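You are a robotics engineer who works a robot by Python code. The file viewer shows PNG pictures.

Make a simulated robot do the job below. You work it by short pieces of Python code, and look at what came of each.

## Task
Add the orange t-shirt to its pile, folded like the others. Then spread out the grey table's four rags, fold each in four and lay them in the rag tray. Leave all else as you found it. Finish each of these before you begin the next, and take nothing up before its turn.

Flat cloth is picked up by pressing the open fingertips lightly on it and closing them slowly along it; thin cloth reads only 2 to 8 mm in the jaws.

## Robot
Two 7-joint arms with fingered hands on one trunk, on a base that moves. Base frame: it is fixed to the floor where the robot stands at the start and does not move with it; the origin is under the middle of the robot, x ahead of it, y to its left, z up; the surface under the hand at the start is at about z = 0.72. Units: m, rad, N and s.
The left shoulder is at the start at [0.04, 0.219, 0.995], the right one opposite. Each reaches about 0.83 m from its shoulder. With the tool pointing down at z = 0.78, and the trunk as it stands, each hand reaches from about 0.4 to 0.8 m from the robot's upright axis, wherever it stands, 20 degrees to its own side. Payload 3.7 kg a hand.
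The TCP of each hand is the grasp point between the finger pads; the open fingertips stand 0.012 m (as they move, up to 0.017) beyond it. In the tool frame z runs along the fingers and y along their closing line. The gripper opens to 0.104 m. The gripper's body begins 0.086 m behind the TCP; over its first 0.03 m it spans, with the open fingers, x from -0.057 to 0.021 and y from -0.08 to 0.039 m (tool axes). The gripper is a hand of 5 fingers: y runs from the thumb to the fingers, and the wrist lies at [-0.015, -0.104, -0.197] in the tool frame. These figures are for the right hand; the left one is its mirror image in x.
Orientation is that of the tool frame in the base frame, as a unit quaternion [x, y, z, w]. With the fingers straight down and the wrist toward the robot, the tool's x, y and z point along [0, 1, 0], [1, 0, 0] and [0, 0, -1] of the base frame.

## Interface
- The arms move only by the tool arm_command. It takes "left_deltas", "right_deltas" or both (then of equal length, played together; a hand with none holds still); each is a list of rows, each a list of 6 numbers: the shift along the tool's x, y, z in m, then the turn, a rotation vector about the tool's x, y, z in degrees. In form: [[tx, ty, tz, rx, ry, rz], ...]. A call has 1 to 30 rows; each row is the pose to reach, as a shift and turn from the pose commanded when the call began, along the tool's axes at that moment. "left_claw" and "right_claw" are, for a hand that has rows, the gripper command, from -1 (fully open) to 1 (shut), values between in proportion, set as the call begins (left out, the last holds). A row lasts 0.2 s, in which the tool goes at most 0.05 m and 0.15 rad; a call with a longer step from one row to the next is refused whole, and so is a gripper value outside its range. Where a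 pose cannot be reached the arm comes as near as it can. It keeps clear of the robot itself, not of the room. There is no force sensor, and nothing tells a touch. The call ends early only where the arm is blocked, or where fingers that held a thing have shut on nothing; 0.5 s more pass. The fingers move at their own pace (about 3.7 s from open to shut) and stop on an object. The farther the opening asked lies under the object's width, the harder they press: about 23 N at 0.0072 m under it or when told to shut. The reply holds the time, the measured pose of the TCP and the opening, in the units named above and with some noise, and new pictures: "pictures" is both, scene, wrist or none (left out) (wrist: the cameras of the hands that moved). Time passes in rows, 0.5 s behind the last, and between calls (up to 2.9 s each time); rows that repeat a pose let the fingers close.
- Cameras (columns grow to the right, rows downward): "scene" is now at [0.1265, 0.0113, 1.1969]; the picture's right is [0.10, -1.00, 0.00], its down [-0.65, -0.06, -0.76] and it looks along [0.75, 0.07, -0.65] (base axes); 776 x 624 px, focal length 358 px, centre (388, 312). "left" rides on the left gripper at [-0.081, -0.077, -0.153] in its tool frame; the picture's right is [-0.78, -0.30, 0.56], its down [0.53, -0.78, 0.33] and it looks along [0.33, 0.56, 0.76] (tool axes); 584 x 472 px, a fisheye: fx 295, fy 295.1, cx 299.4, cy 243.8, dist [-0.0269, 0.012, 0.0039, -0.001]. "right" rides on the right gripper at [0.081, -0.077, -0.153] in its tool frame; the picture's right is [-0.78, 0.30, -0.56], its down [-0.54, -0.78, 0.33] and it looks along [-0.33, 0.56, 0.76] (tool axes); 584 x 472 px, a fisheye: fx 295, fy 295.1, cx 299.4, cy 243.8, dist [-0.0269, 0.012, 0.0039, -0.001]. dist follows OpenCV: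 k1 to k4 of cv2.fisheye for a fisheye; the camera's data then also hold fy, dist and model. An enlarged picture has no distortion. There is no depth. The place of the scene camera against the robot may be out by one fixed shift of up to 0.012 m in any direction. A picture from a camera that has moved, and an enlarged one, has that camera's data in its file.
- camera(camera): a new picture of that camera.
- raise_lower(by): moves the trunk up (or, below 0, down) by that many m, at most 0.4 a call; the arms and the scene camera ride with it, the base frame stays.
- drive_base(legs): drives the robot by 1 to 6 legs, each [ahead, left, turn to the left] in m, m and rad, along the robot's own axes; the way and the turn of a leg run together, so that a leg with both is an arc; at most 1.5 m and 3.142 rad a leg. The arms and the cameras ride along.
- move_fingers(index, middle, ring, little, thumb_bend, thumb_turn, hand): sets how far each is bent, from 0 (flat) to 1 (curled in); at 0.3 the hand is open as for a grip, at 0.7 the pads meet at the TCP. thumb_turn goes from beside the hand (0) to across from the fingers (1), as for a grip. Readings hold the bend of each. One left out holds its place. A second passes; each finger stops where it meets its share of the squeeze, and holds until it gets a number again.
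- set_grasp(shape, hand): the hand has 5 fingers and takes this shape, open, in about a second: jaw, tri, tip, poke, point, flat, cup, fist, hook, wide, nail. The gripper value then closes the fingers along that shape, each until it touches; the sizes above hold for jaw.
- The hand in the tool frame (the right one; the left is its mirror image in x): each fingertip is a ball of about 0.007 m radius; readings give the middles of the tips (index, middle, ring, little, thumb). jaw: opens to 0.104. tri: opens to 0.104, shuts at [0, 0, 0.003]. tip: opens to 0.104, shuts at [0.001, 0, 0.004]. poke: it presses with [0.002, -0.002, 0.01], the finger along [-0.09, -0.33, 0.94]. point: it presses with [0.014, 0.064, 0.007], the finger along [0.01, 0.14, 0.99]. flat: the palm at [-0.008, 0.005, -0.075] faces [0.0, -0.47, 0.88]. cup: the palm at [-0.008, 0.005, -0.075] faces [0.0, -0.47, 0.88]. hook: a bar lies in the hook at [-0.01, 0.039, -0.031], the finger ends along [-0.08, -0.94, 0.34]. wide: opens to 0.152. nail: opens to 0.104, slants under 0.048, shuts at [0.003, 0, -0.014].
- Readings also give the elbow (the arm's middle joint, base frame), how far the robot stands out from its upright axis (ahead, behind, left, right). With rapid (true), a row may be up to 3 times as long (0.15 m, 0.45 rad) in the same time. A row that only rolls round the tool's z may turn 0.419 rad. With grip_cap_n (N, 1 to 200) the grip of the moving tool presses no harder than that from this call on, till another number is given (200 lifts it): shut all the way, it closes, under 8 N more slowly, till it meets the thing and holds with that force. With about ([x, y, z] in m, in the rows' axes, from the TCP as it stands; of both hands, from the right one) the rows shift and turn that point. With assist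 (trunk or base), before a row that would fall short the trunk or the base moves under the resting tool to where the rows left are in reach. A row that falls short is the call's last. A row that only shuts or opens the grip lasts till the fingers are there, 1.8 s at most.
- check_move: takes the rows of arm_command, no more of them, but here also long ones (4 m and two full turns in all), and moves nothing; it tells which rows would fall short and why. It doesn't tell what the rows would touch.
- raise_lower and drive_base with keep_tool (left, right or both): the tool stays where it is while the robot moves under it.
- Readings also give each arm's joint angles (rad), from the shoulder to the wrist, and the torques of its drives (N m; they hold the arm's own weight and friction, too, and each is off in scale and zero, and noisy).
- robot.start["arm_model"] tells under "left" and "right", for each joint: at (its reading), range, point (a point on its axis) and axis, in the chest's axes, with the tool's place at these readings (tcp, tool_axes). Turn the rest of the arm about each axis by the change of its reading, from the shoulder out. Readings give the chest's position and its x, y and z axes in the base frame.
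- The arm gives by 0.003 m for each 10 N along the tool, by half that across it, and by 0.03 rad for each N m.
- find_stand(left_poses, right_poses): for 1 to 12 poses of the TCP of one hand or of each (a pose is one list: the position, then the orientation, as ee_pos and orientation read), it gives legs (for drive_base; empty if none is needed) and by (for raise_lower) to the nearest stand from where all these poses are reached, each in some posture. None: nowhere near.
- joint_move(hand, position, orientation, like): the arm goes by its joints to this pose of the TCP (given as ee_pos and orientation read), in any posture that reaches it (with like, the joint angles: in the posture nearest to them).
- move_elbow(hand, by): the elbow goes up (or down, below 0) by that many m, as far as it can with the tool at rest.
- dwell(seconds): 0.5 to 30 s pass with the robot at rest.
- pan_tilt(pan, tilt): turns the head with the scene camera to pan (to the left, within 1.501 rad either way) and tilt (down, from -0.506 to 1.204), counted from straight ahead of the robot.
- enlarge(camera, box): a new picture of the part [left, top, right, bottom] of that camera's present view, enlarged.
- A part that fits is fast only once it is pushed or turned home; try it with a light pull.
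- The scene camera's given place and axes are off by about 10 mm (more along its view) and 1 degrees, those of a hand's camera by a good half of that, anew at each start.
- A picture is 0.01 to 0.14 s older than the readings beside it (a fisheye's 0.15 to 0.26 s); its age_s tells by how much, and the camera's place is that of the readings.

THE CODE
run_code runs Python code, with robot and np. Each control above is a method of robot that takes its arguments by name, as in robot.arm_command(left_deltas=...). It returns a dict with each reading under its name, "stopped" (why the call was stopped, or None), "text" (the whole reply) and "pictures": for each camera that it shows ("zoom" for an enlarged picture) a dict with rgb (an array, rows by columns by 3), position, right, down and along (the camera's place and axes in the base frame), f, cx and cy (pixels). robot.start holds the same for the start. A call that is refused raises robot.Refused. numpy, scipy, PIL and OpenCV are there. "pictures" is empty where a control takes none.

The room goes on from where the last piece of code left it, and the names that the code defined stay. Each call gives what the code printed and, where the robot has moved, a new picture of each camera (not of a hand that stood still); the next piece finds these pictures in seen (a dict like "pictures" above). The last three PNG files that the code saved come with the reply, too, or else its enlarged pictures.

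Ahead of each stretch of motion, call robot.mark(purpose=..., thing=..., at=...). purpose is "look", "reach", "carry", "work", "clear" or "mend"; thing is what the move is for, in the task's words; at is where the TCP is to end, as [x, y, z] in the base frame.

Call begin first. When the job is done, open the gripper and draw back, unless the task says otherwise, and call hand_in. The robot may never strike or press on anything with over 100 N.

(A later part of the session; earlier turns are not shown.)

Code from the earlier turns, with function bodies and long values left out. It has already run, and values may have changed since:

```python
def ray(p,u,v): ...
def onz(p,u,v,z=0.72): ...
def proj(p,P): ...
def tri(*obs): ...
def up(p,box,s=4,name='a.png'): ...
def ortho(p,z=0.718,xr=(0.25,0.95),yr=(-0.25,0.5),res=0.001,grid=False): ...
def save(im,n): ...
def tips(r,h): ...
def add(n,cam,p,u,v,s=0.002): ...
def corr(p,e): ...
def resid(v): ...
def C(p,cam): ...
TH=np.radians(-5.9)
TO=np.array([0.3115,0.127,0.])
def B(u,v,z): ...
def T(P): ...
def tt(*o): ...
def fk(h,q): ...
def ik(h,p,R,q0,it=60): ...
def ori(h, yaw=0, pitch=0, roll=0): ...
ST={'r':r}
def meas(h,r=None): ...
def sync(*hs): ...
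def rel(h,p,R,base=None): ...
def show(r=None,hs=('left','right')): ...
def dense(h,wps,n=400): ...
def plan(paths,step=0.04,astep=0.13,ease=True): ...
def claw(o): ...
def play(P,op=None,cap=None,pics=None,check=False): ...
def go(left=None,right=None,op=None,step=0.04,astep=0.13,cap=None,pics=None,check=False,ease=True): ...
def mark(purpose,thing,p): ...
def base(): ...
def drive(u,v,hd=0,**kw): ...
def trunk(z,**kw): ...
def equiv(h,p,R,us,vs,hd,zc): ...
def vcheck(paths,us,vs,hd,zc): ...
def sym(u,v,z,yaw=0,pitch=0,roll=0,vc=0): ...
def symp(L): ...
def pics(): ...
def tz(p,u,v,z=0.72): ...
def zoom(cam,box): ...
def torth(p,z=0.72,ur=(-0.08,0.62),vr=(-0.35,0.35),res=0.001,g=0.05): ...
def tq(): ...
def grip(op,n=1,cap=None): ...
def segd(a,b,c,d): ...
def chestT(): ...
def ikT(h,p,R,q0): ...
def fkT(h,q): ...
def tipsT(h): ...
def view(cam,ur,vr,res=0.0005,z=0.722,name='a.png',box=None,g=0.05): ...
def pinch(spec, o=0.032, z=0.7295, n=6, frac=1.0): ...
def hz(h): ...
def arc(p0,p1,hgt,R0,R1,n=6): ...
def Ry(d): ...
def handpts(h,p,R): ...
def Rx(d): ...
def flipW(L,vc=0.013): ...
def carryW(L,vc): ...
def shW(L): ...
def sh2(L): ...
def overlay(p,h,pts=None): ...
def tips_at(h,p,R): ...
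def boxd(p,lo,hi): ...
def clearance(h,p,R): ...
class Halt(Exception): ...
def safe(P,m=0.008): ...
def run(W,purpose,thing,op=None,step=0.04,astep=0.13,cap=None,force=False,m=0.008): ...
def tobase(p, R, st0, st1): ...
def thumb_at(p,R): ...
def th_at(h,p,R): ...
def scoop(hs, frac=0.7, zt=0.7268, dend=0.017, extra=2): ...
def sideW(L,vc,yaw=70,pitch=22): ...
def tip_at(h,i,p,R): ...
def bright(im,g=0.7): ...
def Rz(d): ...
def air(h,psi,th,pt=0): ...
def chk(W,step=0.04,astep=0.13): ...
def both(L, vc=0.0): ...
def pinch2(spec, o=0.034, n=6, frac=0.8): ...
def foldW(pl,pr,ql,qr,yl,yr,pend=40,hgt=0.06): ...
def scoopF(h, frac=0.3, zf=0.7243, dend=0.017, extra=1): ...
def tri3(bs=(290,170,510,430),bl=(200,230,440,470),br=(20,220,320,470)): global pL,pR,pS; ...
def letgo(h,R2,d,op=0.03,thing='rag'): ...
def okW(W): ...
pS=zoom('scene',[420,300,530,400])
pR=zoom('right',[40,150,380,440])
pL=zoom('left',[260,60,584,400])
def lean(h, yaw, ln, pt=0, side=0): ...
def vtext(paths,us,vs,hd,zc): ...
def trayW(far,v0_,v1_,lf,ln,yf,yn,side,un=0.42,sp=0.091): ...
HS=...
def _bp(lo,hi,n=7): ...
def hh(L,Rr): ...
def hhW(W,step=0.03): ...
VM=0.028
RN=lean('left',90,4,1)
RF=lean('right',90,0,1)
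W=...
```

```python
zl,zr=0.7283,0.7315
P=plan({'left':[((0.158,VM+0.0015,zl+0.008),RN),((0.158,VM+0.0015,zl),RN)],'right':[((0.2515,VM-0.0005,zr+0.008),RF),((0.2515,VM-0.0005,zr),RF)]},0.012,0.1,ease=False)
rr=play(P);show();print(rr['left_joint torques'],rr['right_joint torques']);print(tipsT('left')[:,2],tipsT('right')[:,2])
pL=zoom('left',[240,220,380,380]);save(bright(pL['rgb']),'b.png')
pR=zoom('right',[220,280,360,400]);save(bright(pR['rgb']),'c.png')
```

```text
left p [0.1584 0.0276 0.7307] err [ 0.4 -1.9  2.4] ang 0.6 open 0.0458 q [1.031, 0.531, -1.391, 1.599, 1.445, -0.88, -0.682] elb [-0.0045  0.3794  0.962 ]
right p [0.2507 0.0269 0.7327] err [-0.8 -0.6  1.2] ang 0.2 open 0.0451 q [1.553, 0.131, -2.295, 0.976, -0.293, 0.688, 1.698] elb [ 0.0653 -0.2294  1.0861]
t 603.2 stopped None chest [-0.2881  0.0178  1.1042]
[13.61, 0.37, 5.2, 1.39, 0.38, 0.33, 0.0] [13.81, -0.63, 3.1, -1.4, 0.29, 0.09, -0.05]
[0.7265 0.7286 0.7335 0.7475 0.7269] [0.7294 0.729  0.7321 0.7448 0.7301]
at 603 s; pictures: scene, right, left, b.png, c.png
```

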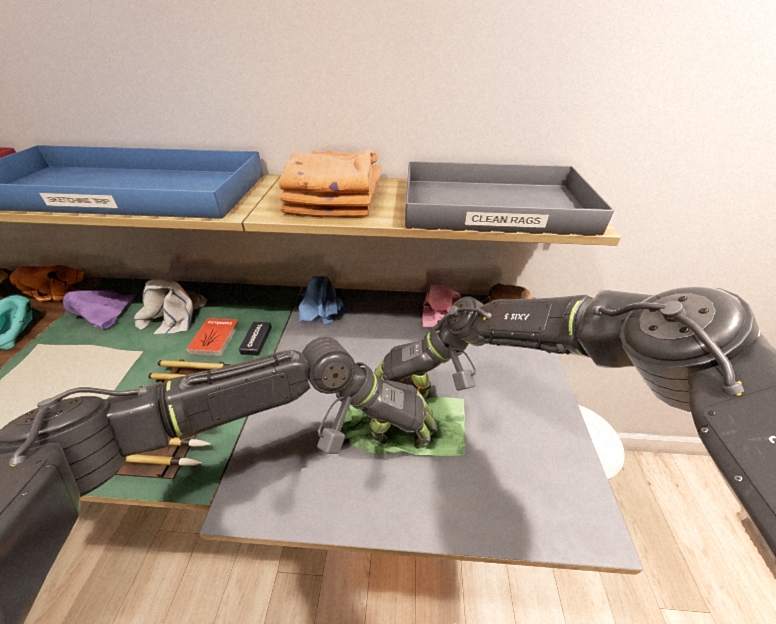

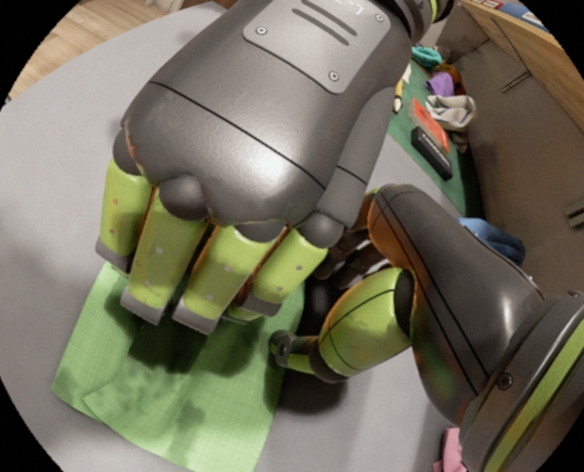

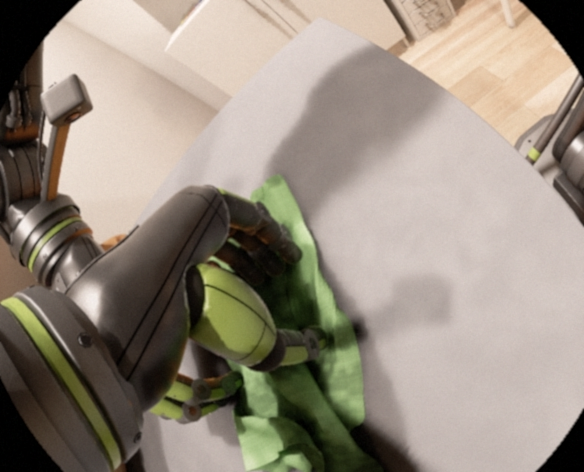

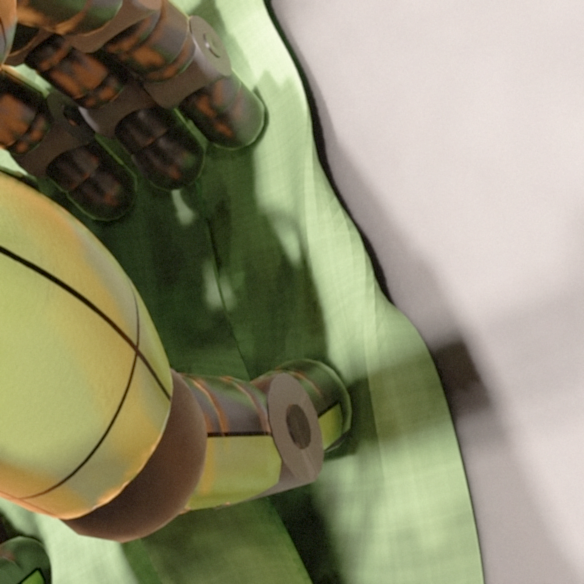

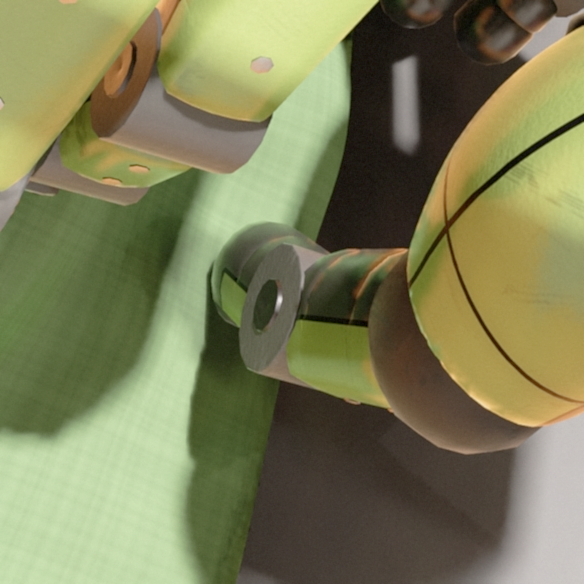

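```python
RF2=lean('right',90,1.5,2.2)
P={'left':[((0.158,VM+0.0015,zl+0.0003),RN)]*8,'right':[((0.2515,VM-0.0005,zr-0.0003),RF2)]*8}
P={h:[(np.array(p),R) for p,R in P[h]] for h in P}
rr=play(P,{'left':0,'right':0},cap=15);print(rr['left_fingertips'],rr['right_fingertips'])
run({'left':[((0.158,VM+0.0015,0.785),lean('left',90,7,3))],'right':[((0.2515,VM-0.0005,0.787),lean('right',90,2,3))]},'work','green rag',step=0.015);show()
tri3((330,330,500,480),(200,160,420,460),(30,220,390,470))
```

```text
[[-0.0069, 0.0042, 0.0054], [0.0103, 0.0037, 0.0052], [0.0285, 0.0017, 0.0013], [0.0432, 0.0008, -0.0121], [0.0011, -0.0103, 0.0051]] [[0.0053, 0.0058, 0.0051], [-0.0106, 0.003, 0.0043], [-0.0265, -0.0007, -0.0001], [-0.043, 0.0018, -0.0121], [-0.0008, -0.0104, 0.0038]]
left p [0.1588 0.0278 0.7855] err [ 0.8 -1.7  0.5] ang 0.4 open 0.0 q [1.096, 0.586, -1.347, 1.73, 1.44, -0.913, -0.602] elb [-0.003   0.3947  0.983 ]
right p [0.2502 0.0281 0.7873] err [-1.3  0.6  0.3] ang 0.4 open 0.0 q [1.637, 0.234, -2.169, 1.14, -0.48, 0.674, 1.848] elb [ 0.0615 -0.2602  1.1139]
t 606.9 stopped None chest [-0.2874  0.0179  1.1042]
at 608 s; pictures: scene, right, left, a.png, b.png, c.png
```

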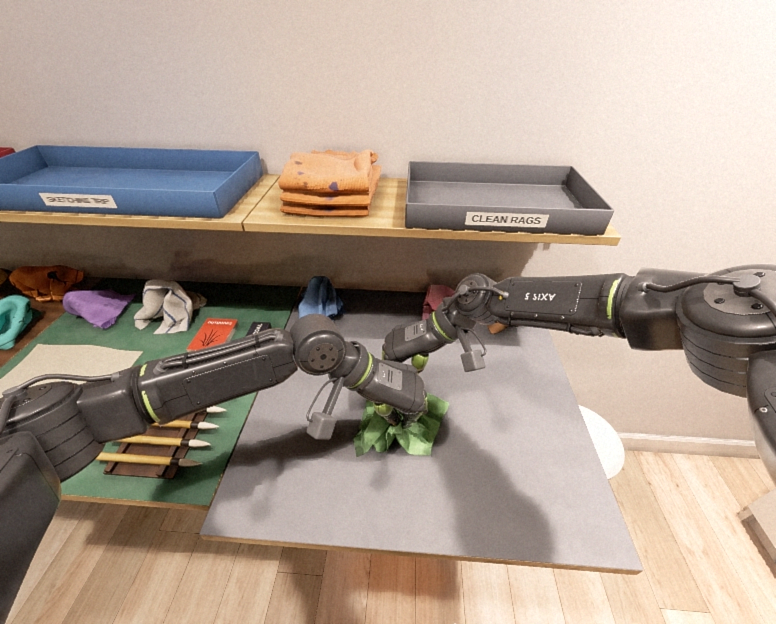

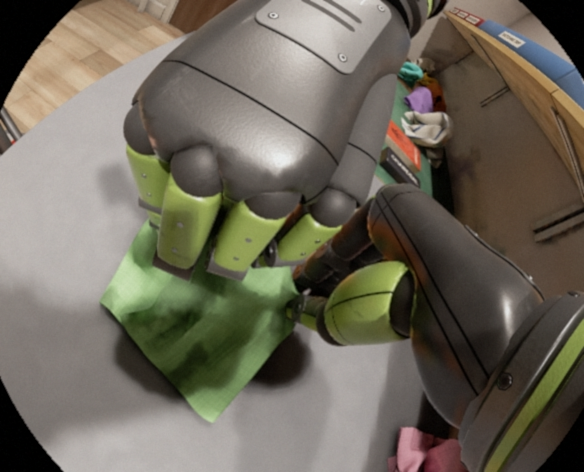

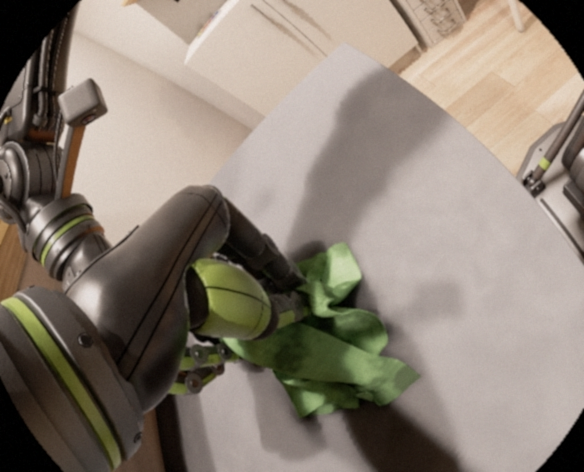

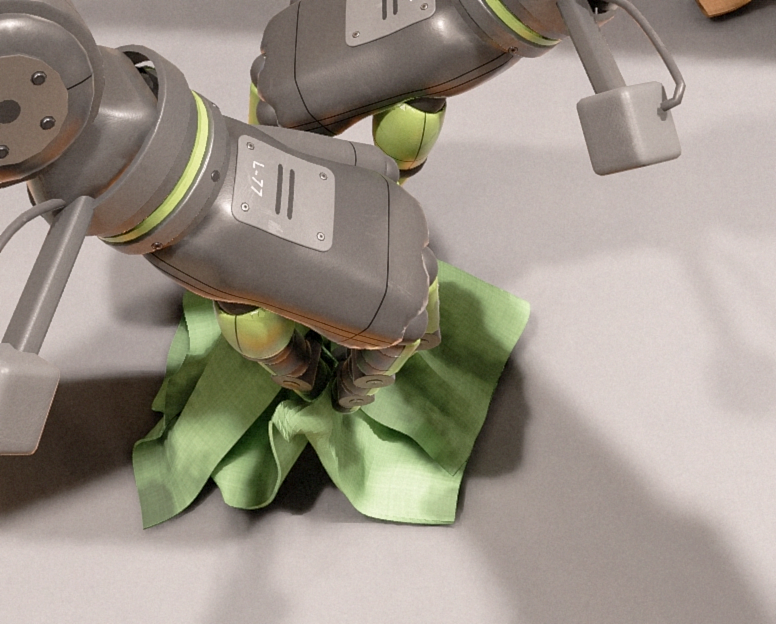

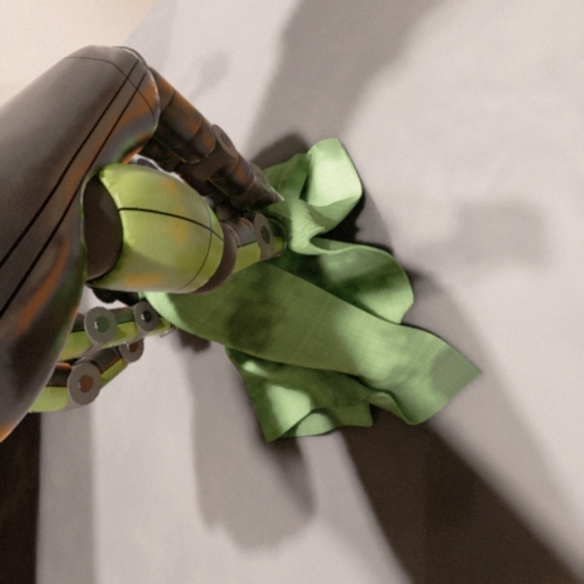

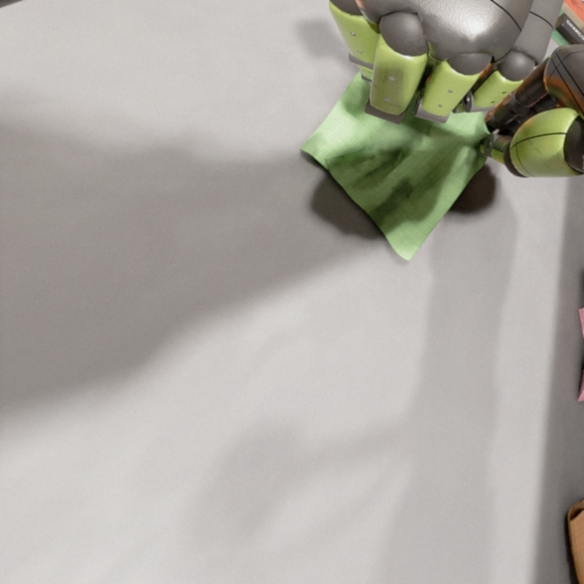

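```python
SP=0.0935
def pairW(L,far='right'):
    # rows: u of near hand, v, z, lean far, lean near, side, pair azimuth
    near='left' if far=='right' else 'right';W={far:[],near:[]}
    for u,v,z,lf,ln,sd,az in L:
        Z=Rz(az);p=np.array([u,v,z])
        W[near].append((p,Z@lean(near,90,ln,3,sd)));W[far].append((p+Z@[SP,0,0.002],Z@lean(far,90,lf,3,sd)))
    return W
Wl=pairW([(0.16,0.025,0.92,5,13,0,0),(0.16,0.02,1.075,10,22,0,0)])
Wt=pairW([(0.33,0.03,1.205,14,27,0,6),(0.425,-0.01,1.205,16,29,0,0),(0.425,-0.01,1.15,16,29,0,0),(0.425,-0.06,1.11,16,29,-10,0),(0.425,-0.115,1.05,16,29,-25,0)])
print(hhW(Wl));print([round(hh(a,b),3) for a,b in zip(Wt['left'],Wt['right'])])
chk(Wl)
for hd,vb in ((14,-0.04),(14,-0.08),(8,-0.04),(20,-0.08)):
    print(hd,vb,vtext(Wt,-0.19,vb,hd,1.23))
for h in Wt: print([{k:round(v,3) for k,v in clearance(h,*x).items()} for x in Wt[h][-1:]])
```

```text
[0.017 0.017 0.017 0.016 0.016 0.016 0.016 0.016 0.016 0.015]
[np.float64(0.014), np.float64(0.013), np.float64(0.013), np.float64(0.013), np.float64(0.013)]
8 True every row is in reach | left 
14 -0.04 left hand would fall short: row 5 (row 5: joint 2 at its end (1 is at the shoulder); short by 0.017 m and 0.052 rad; no clear posture reaches the last pose from here; it does with the base 0.071 m ahead and -0.071 to the left and the trunk moved by -0.15; with assist the robot looks for a place from which the rows are in reach) | right hand would fall short: row 2 (row 2: the arm is stretched; short by 0.004 m and 0.0 
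14 -0.08 right hand would fall short: row 2, 3 (row 2: joint 4 at its end (1 is at the shoulder); short by 0.021 m and 0.017 rad; another posture of the arm reaches the last pose; with assist the robot looks for a place from which the rows are in reach) | left 
8 -0.04 right hand would fall short: row 2, 3 (row 2: the arm is stretched; short by 0.044 m and 0.035 rad; another posture of the arm reaches the last pose; with assist the robot looks for a place from which the rows are in reach) | left 
20 -0.08 left hand would fall short: row 5 (row 5: joint 2 at its end (1 is at the shoulder); short by 0.031 m and 0.105 rad; no clear posture reaches the last pose from here; it does with the base 0.141 m ahead and -0.141 to the left; with assist the robot looks for a place from which the rows are in reach) | left 
[{'shelf': np.float64(0.028), 'tray': np.float64(0.024), 'table': np.float64(0.375), 'wall': np.float64(0.051)}]
[{'shelf': np.float64(0.007), 'tray': np.float64(0.084), 'table': np.float64(0.418), 'wall': np.float64(0.154)}]
at 610 s; pictures: scene
```

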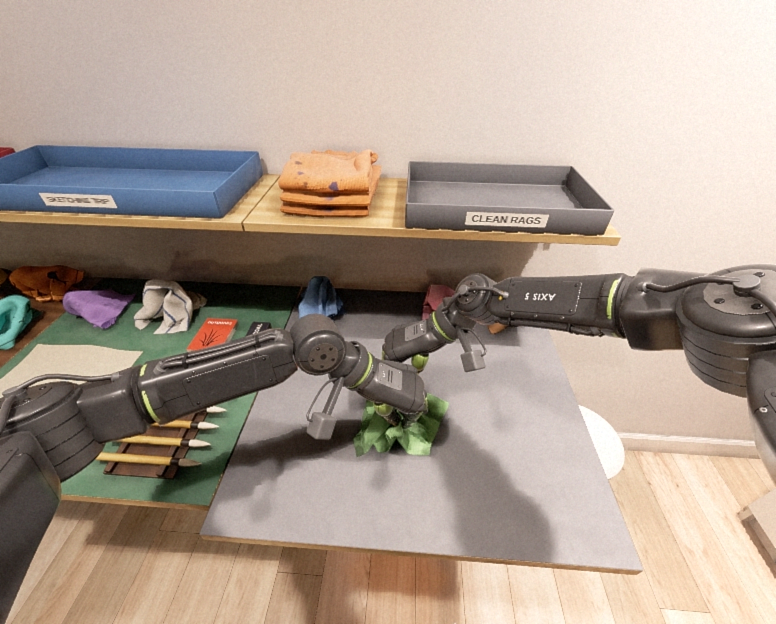

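```python
Wl=pairW([(0.16,0.025,0.92,5,12,0,0),(0.16,0.02,1.075,10,20,0,0)])
run(Wl,'carry','green rag',step=0.03);show()
tri3((300,200,520,440),(200,160,440,460),(100,220,390,470))
```

```text
left p [0.1601 0.0197 1.0757] err [ 0.1 -0.3  0.7] ang 0.5 open 0.0 q [1.618, 0.548, -1.103, 1.847, 1.63, -1.267, -0.354] elb [0.03   0.3863 1.1279]
right p [0.2527 0.0203 1.0775] err [-0.8  0.3  0.5] ang 0.2 open 0.0 q [2.185, 0.311, -2.091, 1.239, -0.438, 0.951, 2.087] elb [ 0.0057 -0.2831  1.2762]
t 612.6 stopped None chest [-0.2876  0.0174  1.1056]
at 613 s; pictures: scene, right, left, a.png, b.png, c.png
```

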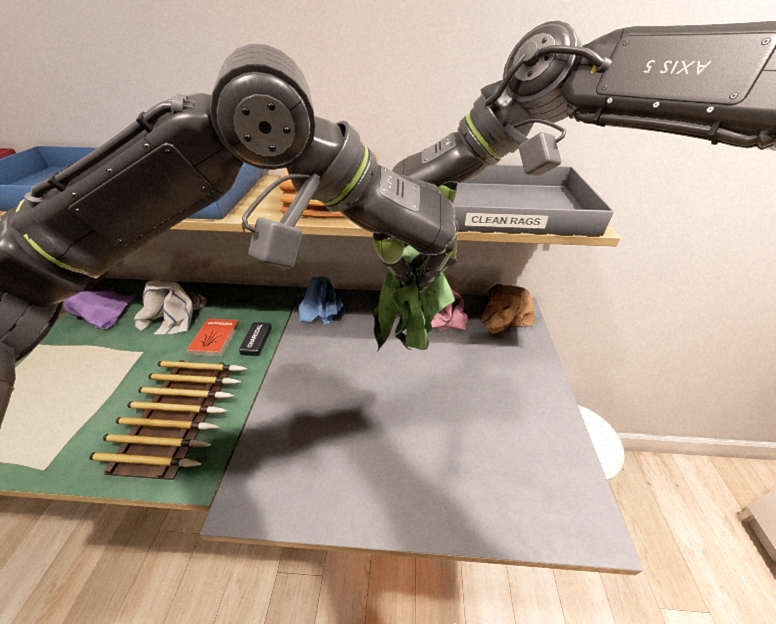

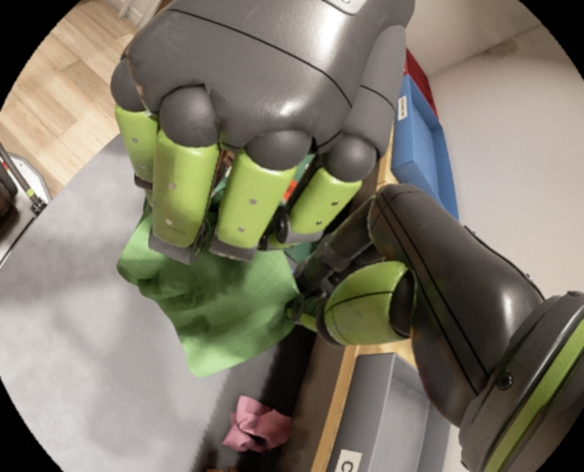

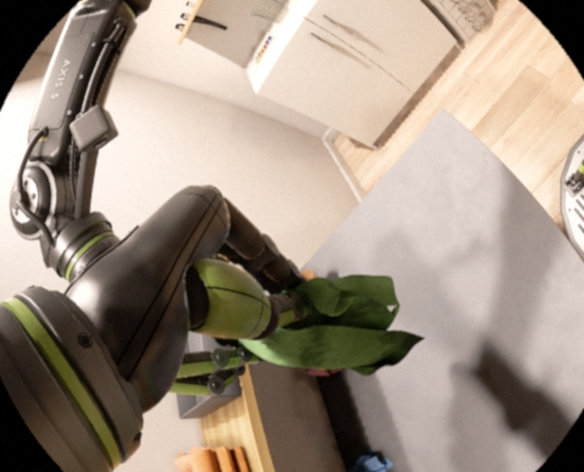

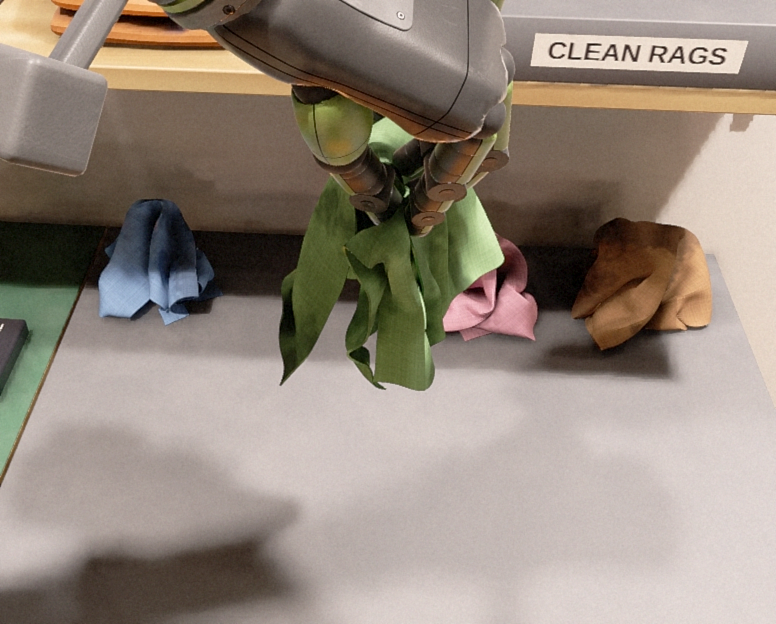

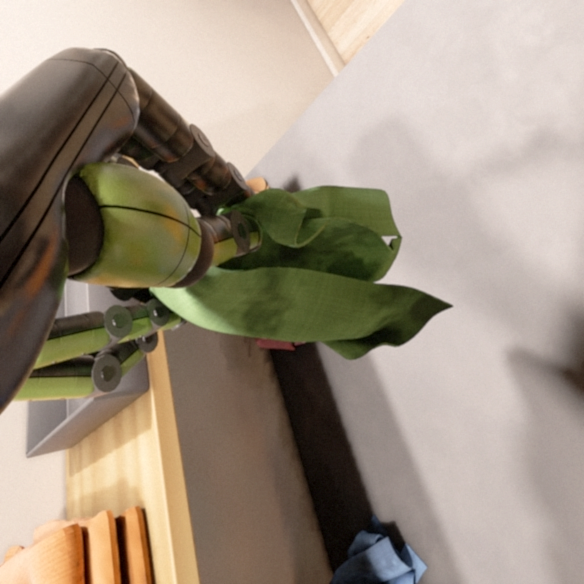

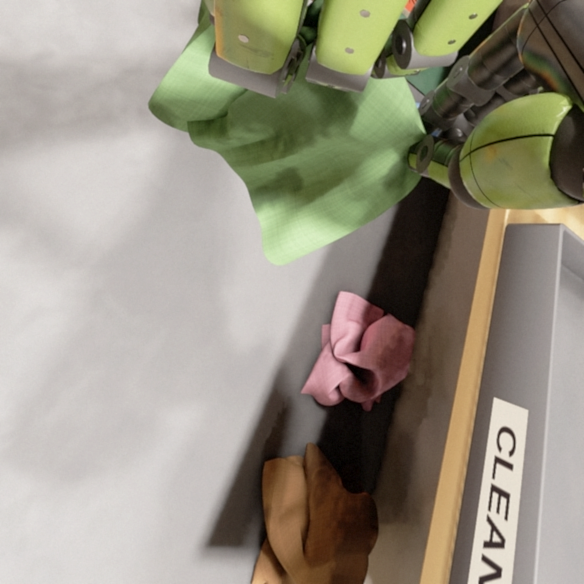

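```python
TW=[((0.385,-0.292,1.02),(0.391,0.039,1.071)),((0.588,-0.292,1.02),(0.594,0.039,1.071)),((0.385,-0.292,1.02),(0.594,-0.286,1.071)),((0.385,0.033,1.02),(0.594,0.039,1.071)),((0.383,-0.325,1.005),(0.65,1.0,1.03)),((0.40,0.09,1.02),(0.61,0.27,1.105))]
HB2=[((-0.058,-0.075,-0.13),(0.024,0.040,-0.085)),((-0.052,0.0,-0.085),(0.017,0.048,-0.03)),((-0.035,-0.003,-0.03),(0.015,0.03,0.004)),((-0.012,-0.06,-0.085),(0.02,-0.015,-0.04)),((-0.011,-0.035,-0.04),(0.012,0.0,0.004))]
HBP2=np.vstack([_bp(*b,n=8) for b in HB2])
def trayc(h,p,R):
    s=np.array([1 if h=='right' else -1,1,1])
    X=np.array(p)+(np.vstack([HBP2,[c for c,r in HS]])*s)@R.T;rad=np.r_[np.zeros(len(HBP2)),[r for c,r in HS]]
    o=[]
    for lo,hi in TW:
        q=np.maximum(np.array(lo)-X,X-np.array(hi));o.append((np.linalg.norm(np.maximum(q,0),axis=1)+np.minimum(q.max(1),0)-rad).min())
    return np.round(o,3)
def pair2(L,far='right',sp=None):
    # rows: u near, v, z, lean far, lean near, side far, side near, azimuth
    near='left' if far=='right' else 'right';W={far:[],near:[]}
    for u,v,z,lf,ln,sf,sn,az in L:
        Z=Rz(az);p=np.array([u,v,z])
        W[near].append((p,Z@lean(near,90,ln,0,sn)));W[far].append((p+Z@[sp or SP,0,0.002],Z@lean(far,90,lf,0,sf)))
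    return W
def mk(lf,ln,sf,sn,un=0.436):
    return pair2([(0.34,0.03,1.205,lf-2,ln-2,sf*0.5,0,6),(un,-0.003,1.205,lf,ln,sf*0.9,0,0),(un,-0.01,1.15,lf,ln,sf,sn*0.5,0),(un,-0.062,1.118,lf,ln,sf,sn,0),(un,-0.1,1.082,lf,ln,sf,sn,0),(un,-0.122,1.052,lf,ln,sf,sn,0)])
for a in ((14,24,-32,-8),(18,27,-32,-8),(10,20,-32,-8)):
    Wt=mk(*a);print(a,[round(float(hh(x,y)),3) for x,y in zip(Wt['left'],Wt['right'])],{h:trayc(h,*Wt[h][-1]) for h in Wt})
    for hd,vb in ((14,-0.04),(14,-0.08),(20,-0.08),(20,-0.12)):
        print('  ',hd,vb,vtext(Wt,-0.19,vb,hd,1.23)[:130],'...',vtext(Wt,-0.19,vb,hd,1.23)[-150:] if 0 else '')
```

```text
(14, 24, -32, -8) [0.011, 0.007, 0.007, 0.008, 0.008, 0.008] {'right': array([ 0.023,  0.024,  0.024,  0.126, -0.   ,  0.183]), 'left': array([0.014, 0.118, 0.112, 0.101, 0.008, 0.139])}
   14 -0.04 left hand would fall short: row 6 (row 6: joint 2 at its end (1 is at the shoulder); short by 0.038 m and 0.0 rad; no clear postur ... 
   14 -0.08 every row is in reach | left  ... 
   20 -0.08 left hand would fall short: row 2, 4, 5, 6 (row 2: the arm is stretched; short by 0.007 m and 0.0 rad; no clear posture reaches th ... 
   20 -0.12 left hand would fall short: row 2, 6 (row 2: the arm is stretched; short by 0.006 m and 0.0 rad; no clear posture reaches the last ... 
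(18, 27, -32, -8) [0.009, 0.004, 0.004, 0.005, 0.005, 0.005] {'right': array([ 0.014,  0.024,  0.018,  0.125, -0.001,  0.182]), 'left': array([0.011, 0.119, 0.112, 0.101, 0.008, 0.138])}
   14 -0.04 every row is in reach | left  ... 
   14 -0.08 every row is in reach | left  ... 
   20 -0.08 left hand would fall short: row 5, 6 (row 5: joint 2 at its end (1 is at the shoulder); short by 0.009 m and 0.0 rad; no clear pos ... 
   20 -0.12 every row is in reach | left  ... 
(10, 20, -32, -8) [0.013, 0.01, 0.01, 0.011, 0.011, 0.011] {'right': array([0.032, 0.02 , 0.03 , 0.126, 0.   , 0.183]), 'left': array([0.017, 0.115, 0.112, 0.102, 0.009, 0.141])}
   14 -0.04 left hand would fall short: row 4, 5, 6 (row 4: joint 2 at its end (1 is at the shoulder); short by 0.01 m and 0.017 rad; no clear ... 
   14 -0.08 left hand would fall short: row 6 (row 6: joint 2 at its end (1 is at the shoulder); short by 0.024 m and 0.0 rad; no clear postur ... 
   20 -0.08 left hand would fall short: row 2, 3, 4, 5, 6 (row 2: the arm is stretched; short by 0.021 m and 0.017 rad; no clear posture reach ... 
   20 -0.12 left hand would fall short: row 2, 3, 4, 5, 6 (row 2: the arm is stretched; short by 0.02 m and 0.017 rad; no clear posture reache ...
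at 614 s; pictures: scene
```

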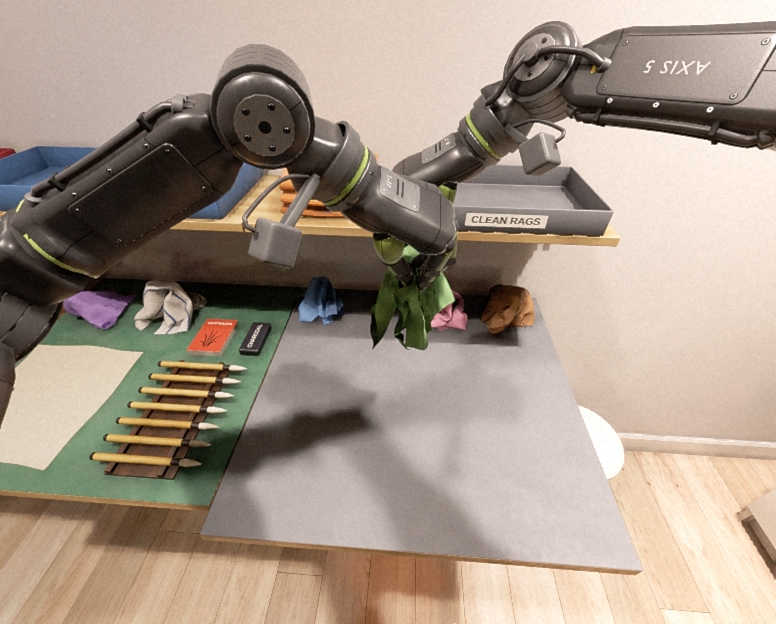

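```python
mark('carry','green rag',(0.53,-0.122,1.055))
trunk(1.23);drive(-0.19,-0.08,13);show()
tri3((330,200,640,440),(200,160,440,460),(100,220,390,470))
```

```text
trunk [0.0287, 0.1738, 1.2295] None
base [-0.192 -0.084 12.833] None
left p [0.2464 0.0214 1.1991] err [0. 0. 0.] ang 0.0 open 0.0 q [1.632, 0.555, -1.119, 1.852, 1.641, -1.253, -0.351] elb [0.0357 0.3505 1.256 ]
right p [0.3366 0.0428 1.2018] err [0. 0. 0.] ang 0.0 open 0.0 q [2.194, 0.309, -2.094, 1.243, -0.433, 0.951, 2.087] elb [ 0.162  -0.308   1.4009]
t 618.3 stopped None chest [-0.1877 -0.0806  1.2295]
at 619 s; pictures: scene, right, left, a.png, b.png, c.png
```

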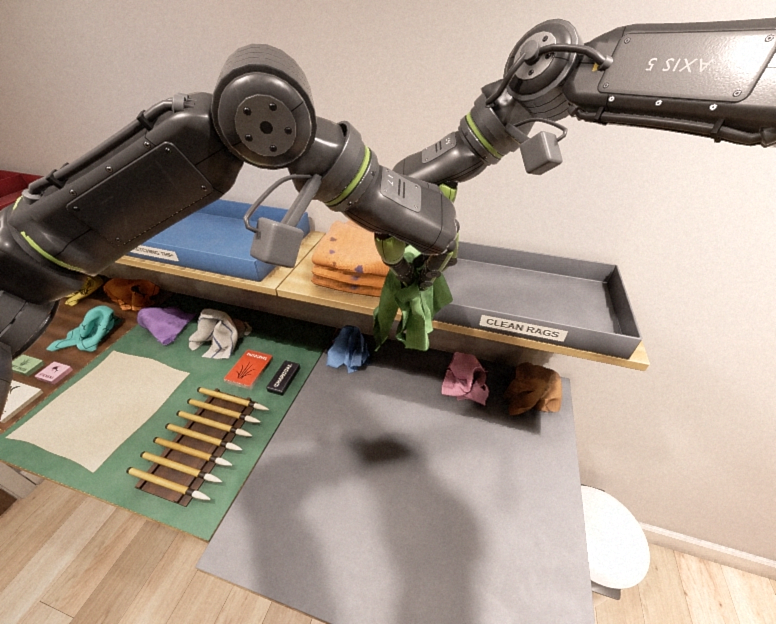

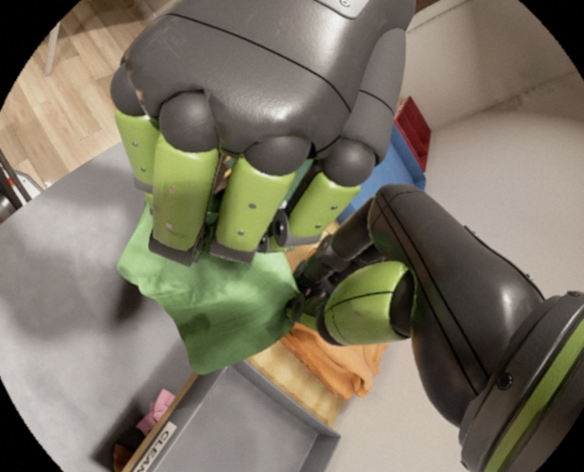

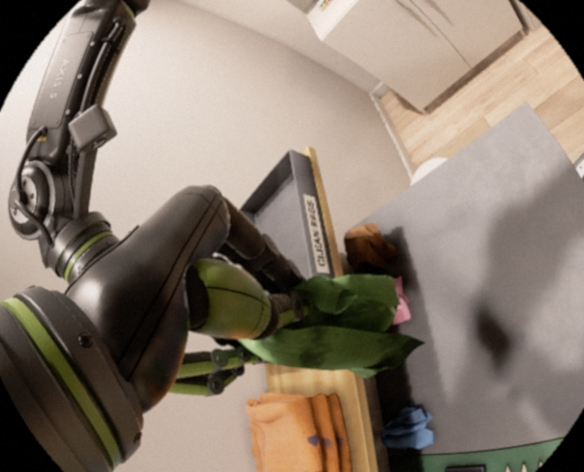

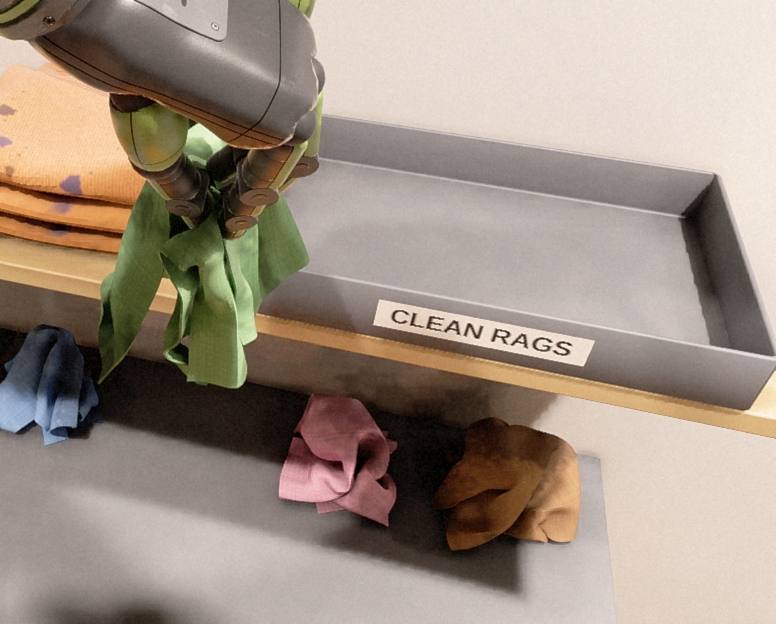

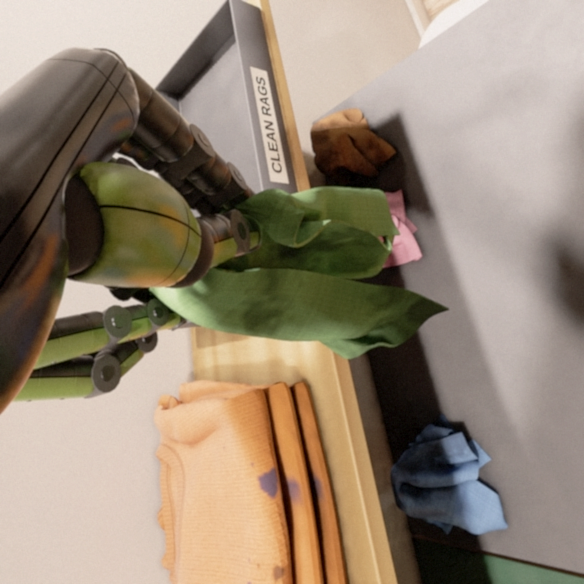

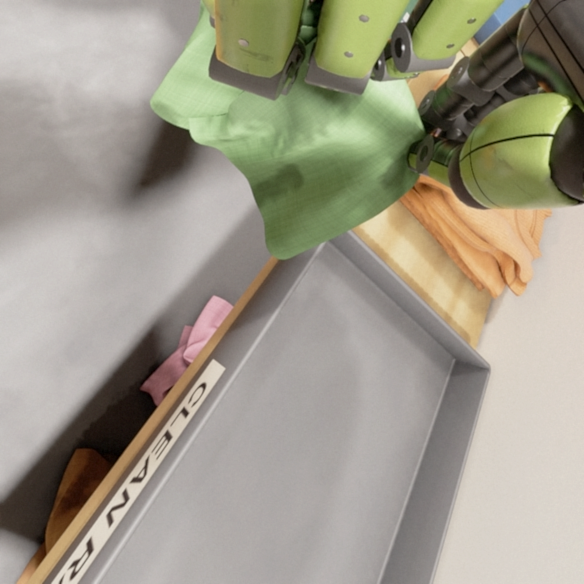

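```python
print('tray far right',tt((pS,716,174),(pL,160,98)) ,tz(pS,716,174,1.07))
print('tray near right',tt((pS,774,357),(pL,229,1)),tz(pS,774,357,1.07))
print('tray far left',tz(pR,490,368,1.07),'near left',tz(pR,345,228,1.07),'floor far left',tz(pR,455,360,1.03),'floor far right',tz(pS,683,217,1.03))
print('L tip',tt((pS,99,384),(pL,448,308)))
print('right crease corner',tt((pS,310,262),(pR,278,260)))
print('R corner',tt((pS,240,387),(pR,152,105)),tt((pS,240,387),(pL,383,190)))
print('A',tt((pS,200,386),(pL,395,237)))
```

```text
tray far right (array([ 0.6254, -0.3029,  1.0454]), array([0.0061, 0.0061])) [ 0.5932 -0.2895  1.07  ]
tray near right (array([ 0.3891, -0.2888,  1.0682]), array([0.001, 0.001])) [ 0.3884 -0.2882  1.07  ]
tray far left [0.591  0.0356 1.07  ] near left [0.3922 0.0374 1.07  ] floor far left [0.5901 0.0331 1.03  ] floor far right [ 0.591  -0.2809  1.03  ]
L tip (array([0.2213, 0.0693, 1.1051]), array([0.0019, 0.0019]))
right crease corner (array([ 0.3466, -0.0153,  1.1091]), array([0.0021, 0.0021]))
R corner (array([0.2449, 0.0036, 1.0992]), array([0.0018, 0.0018])) (array([0.2421, 0.0017, 1.1007]), array([0.0005, 0.0005]))
A (array([0.2546, 0.0248, 1.0824]), array([0.0002, 0.0002]))
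at 619 s; pictures: none, as the robot has not moved
```

```python
W1=pair2([(0.34,0.012,1.203,12,22,-18,0,6),(0.436,-0.005,1.2,14,24,-32,-2,0),(0.438,-0.006,1.165,14,24,-36,-5,0)])
print(hhW(W1))
run(W1,'carry','green rag',step=0.025,astep=0.09);show()
tri3((380,180,640,380),(200,160,440,460),(100,220,390,470))
```

```text
[0.015 0.013 0.012 0.011 0.01  0.009 0.008 0.007 0.007 0.007]
left p [ 0.4396 -0.0064  1.1649] err [ 1.6 -0.4 -0.1] ang 0.3 open 0.0 q [1.698, -0.005, -1.243, 0.693, 1.752, -1.292, -1.26] elb [0.1074 0.1911 1.2771]
right p [ 0.5331 -0.0054  1.1667] err [ 1.6  0.6 -0.3] ang 0.4 open 0.0 q [1.66, 0.269, -1.731, 0.377, -0.169, 1.075, 1.552] elb [ 0.2114 -0.2806  1.2551]
t 622.4 stopped None chest [-0.1869 -0.0808  1.2299]
at 623 s; pictures: scene, right, left, a.png, b.png, c.png
```

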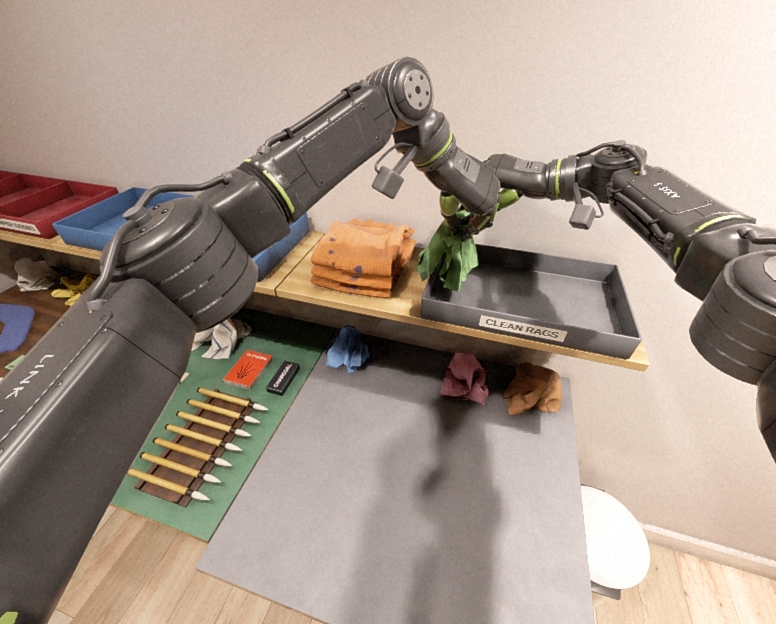

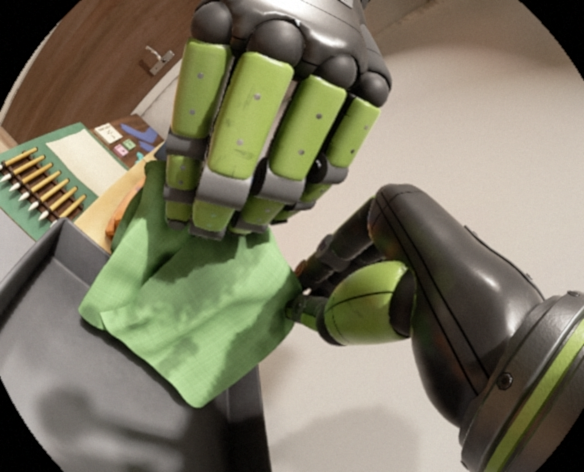

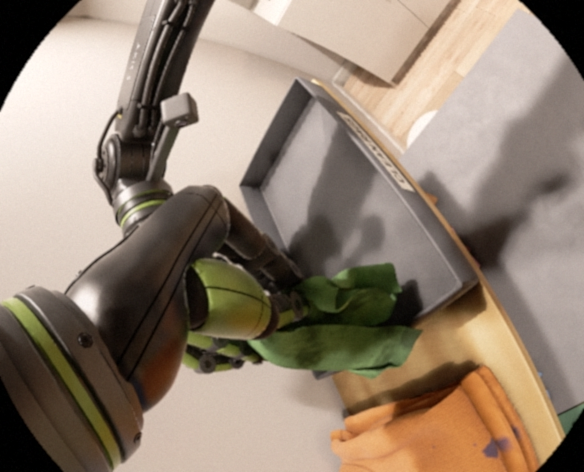

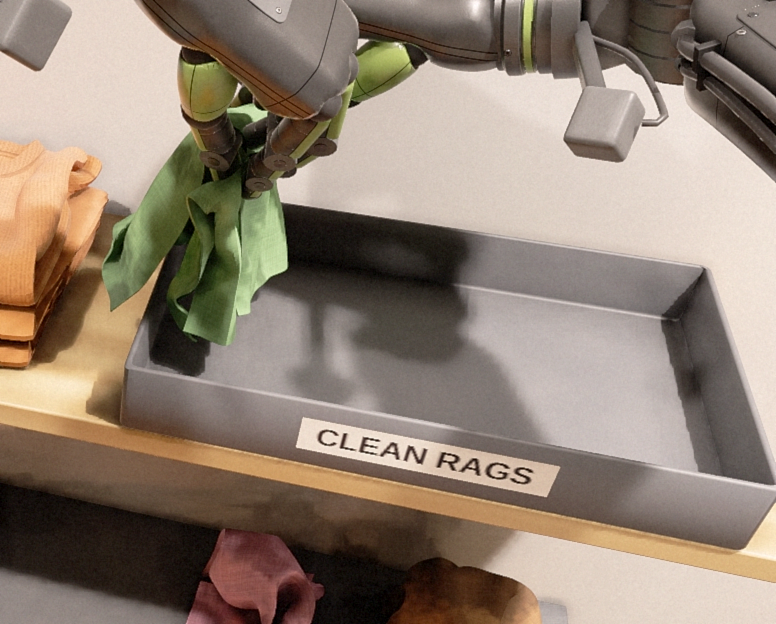

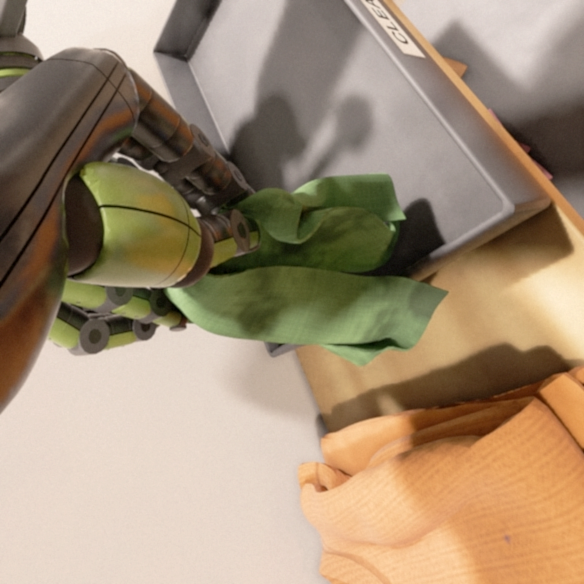

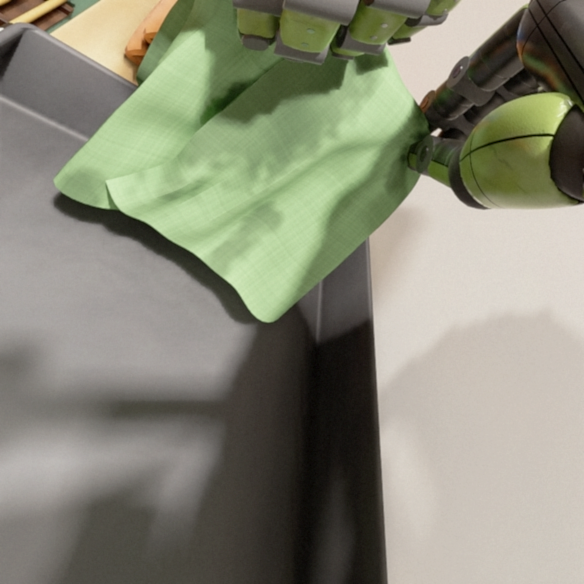

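```python
print('R',tt((pS,232,345),(pR,55,182)),tt((pS,232,345),(pL,390,176)))
print('crease',tt((pS,287,268),(pR,268,322)))
print('C',tt((pS,250,314),(pR,112,208)))
```

```text
R (array([ 0.4322, -0.0161,  1.0642]), array([0.001, 0.001])) (array([ 0.4293, -0.0163,  1.0648]), array([0.0008, 0.0008]))
crease (array([ 0.536 , -0.0367,  1.0576]), array([0.0021, 0.0021]))
C (array([ 0.452 , -0.023 ,  1.0733]), array([0.0001, 0.0001]))
at 623 s; pictures: none, as the robot has not moved
```

```python
W2=pair2([(0.438,-0.008,1.141,14,24,-37,-6,0),(0.438,-0.045,1.133,14,24,-37,-8,0),(0.438,-0.082,1.11,14,24,-35,-9,0),(0.438,-0.107,1.08,14,24,-31,-9,0),(0.438,-0.124,1.054,14,24,-27,-9,0)])
print(hhW(W2),{h:trayc(h,*W2[h][-1]) for h in W2})
run(W2,'carry','green rag',step=0.016,astep=0.09);show()
tri3((400,200,640,380),(200,160,480,460),(60,150,390,470))
```

```text
[0.007 0.007 0.007 0.008 0.008 0.009 0.01 ] {'right': array([0.037, 0.022, 0.039, 0.127, 0.004, 0.183]), 'left': array([0.016, 0.116, 0.109, 0.104, 0.01 , 0.145])}
left p [ 0.4392 -0.1253  1.0543] err [ 1.2 -1.3  0.3] ang 0.1 open 0.0 q [1.595, -0.321, -1.457, 0.475, 1.747, -1.073, -1.23] elb [0.1107 0.0911 1.2389]
right p [ 0.5324 -0.1247  1.0568] err [ 0.9 -0.7  0.8] ang 0.3 open 0.0 q [1.541, 0.485, -1.761, 0.485, -0.25, 1.131, 1.396] elb [ 0.2065 -0.3487  1.218 ]
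t 627.8 stopped None chest [-0.1877 -0.0822  1.2292]
at 628 s; pictures: scene, right, left, a.png, b.png, c.png
```

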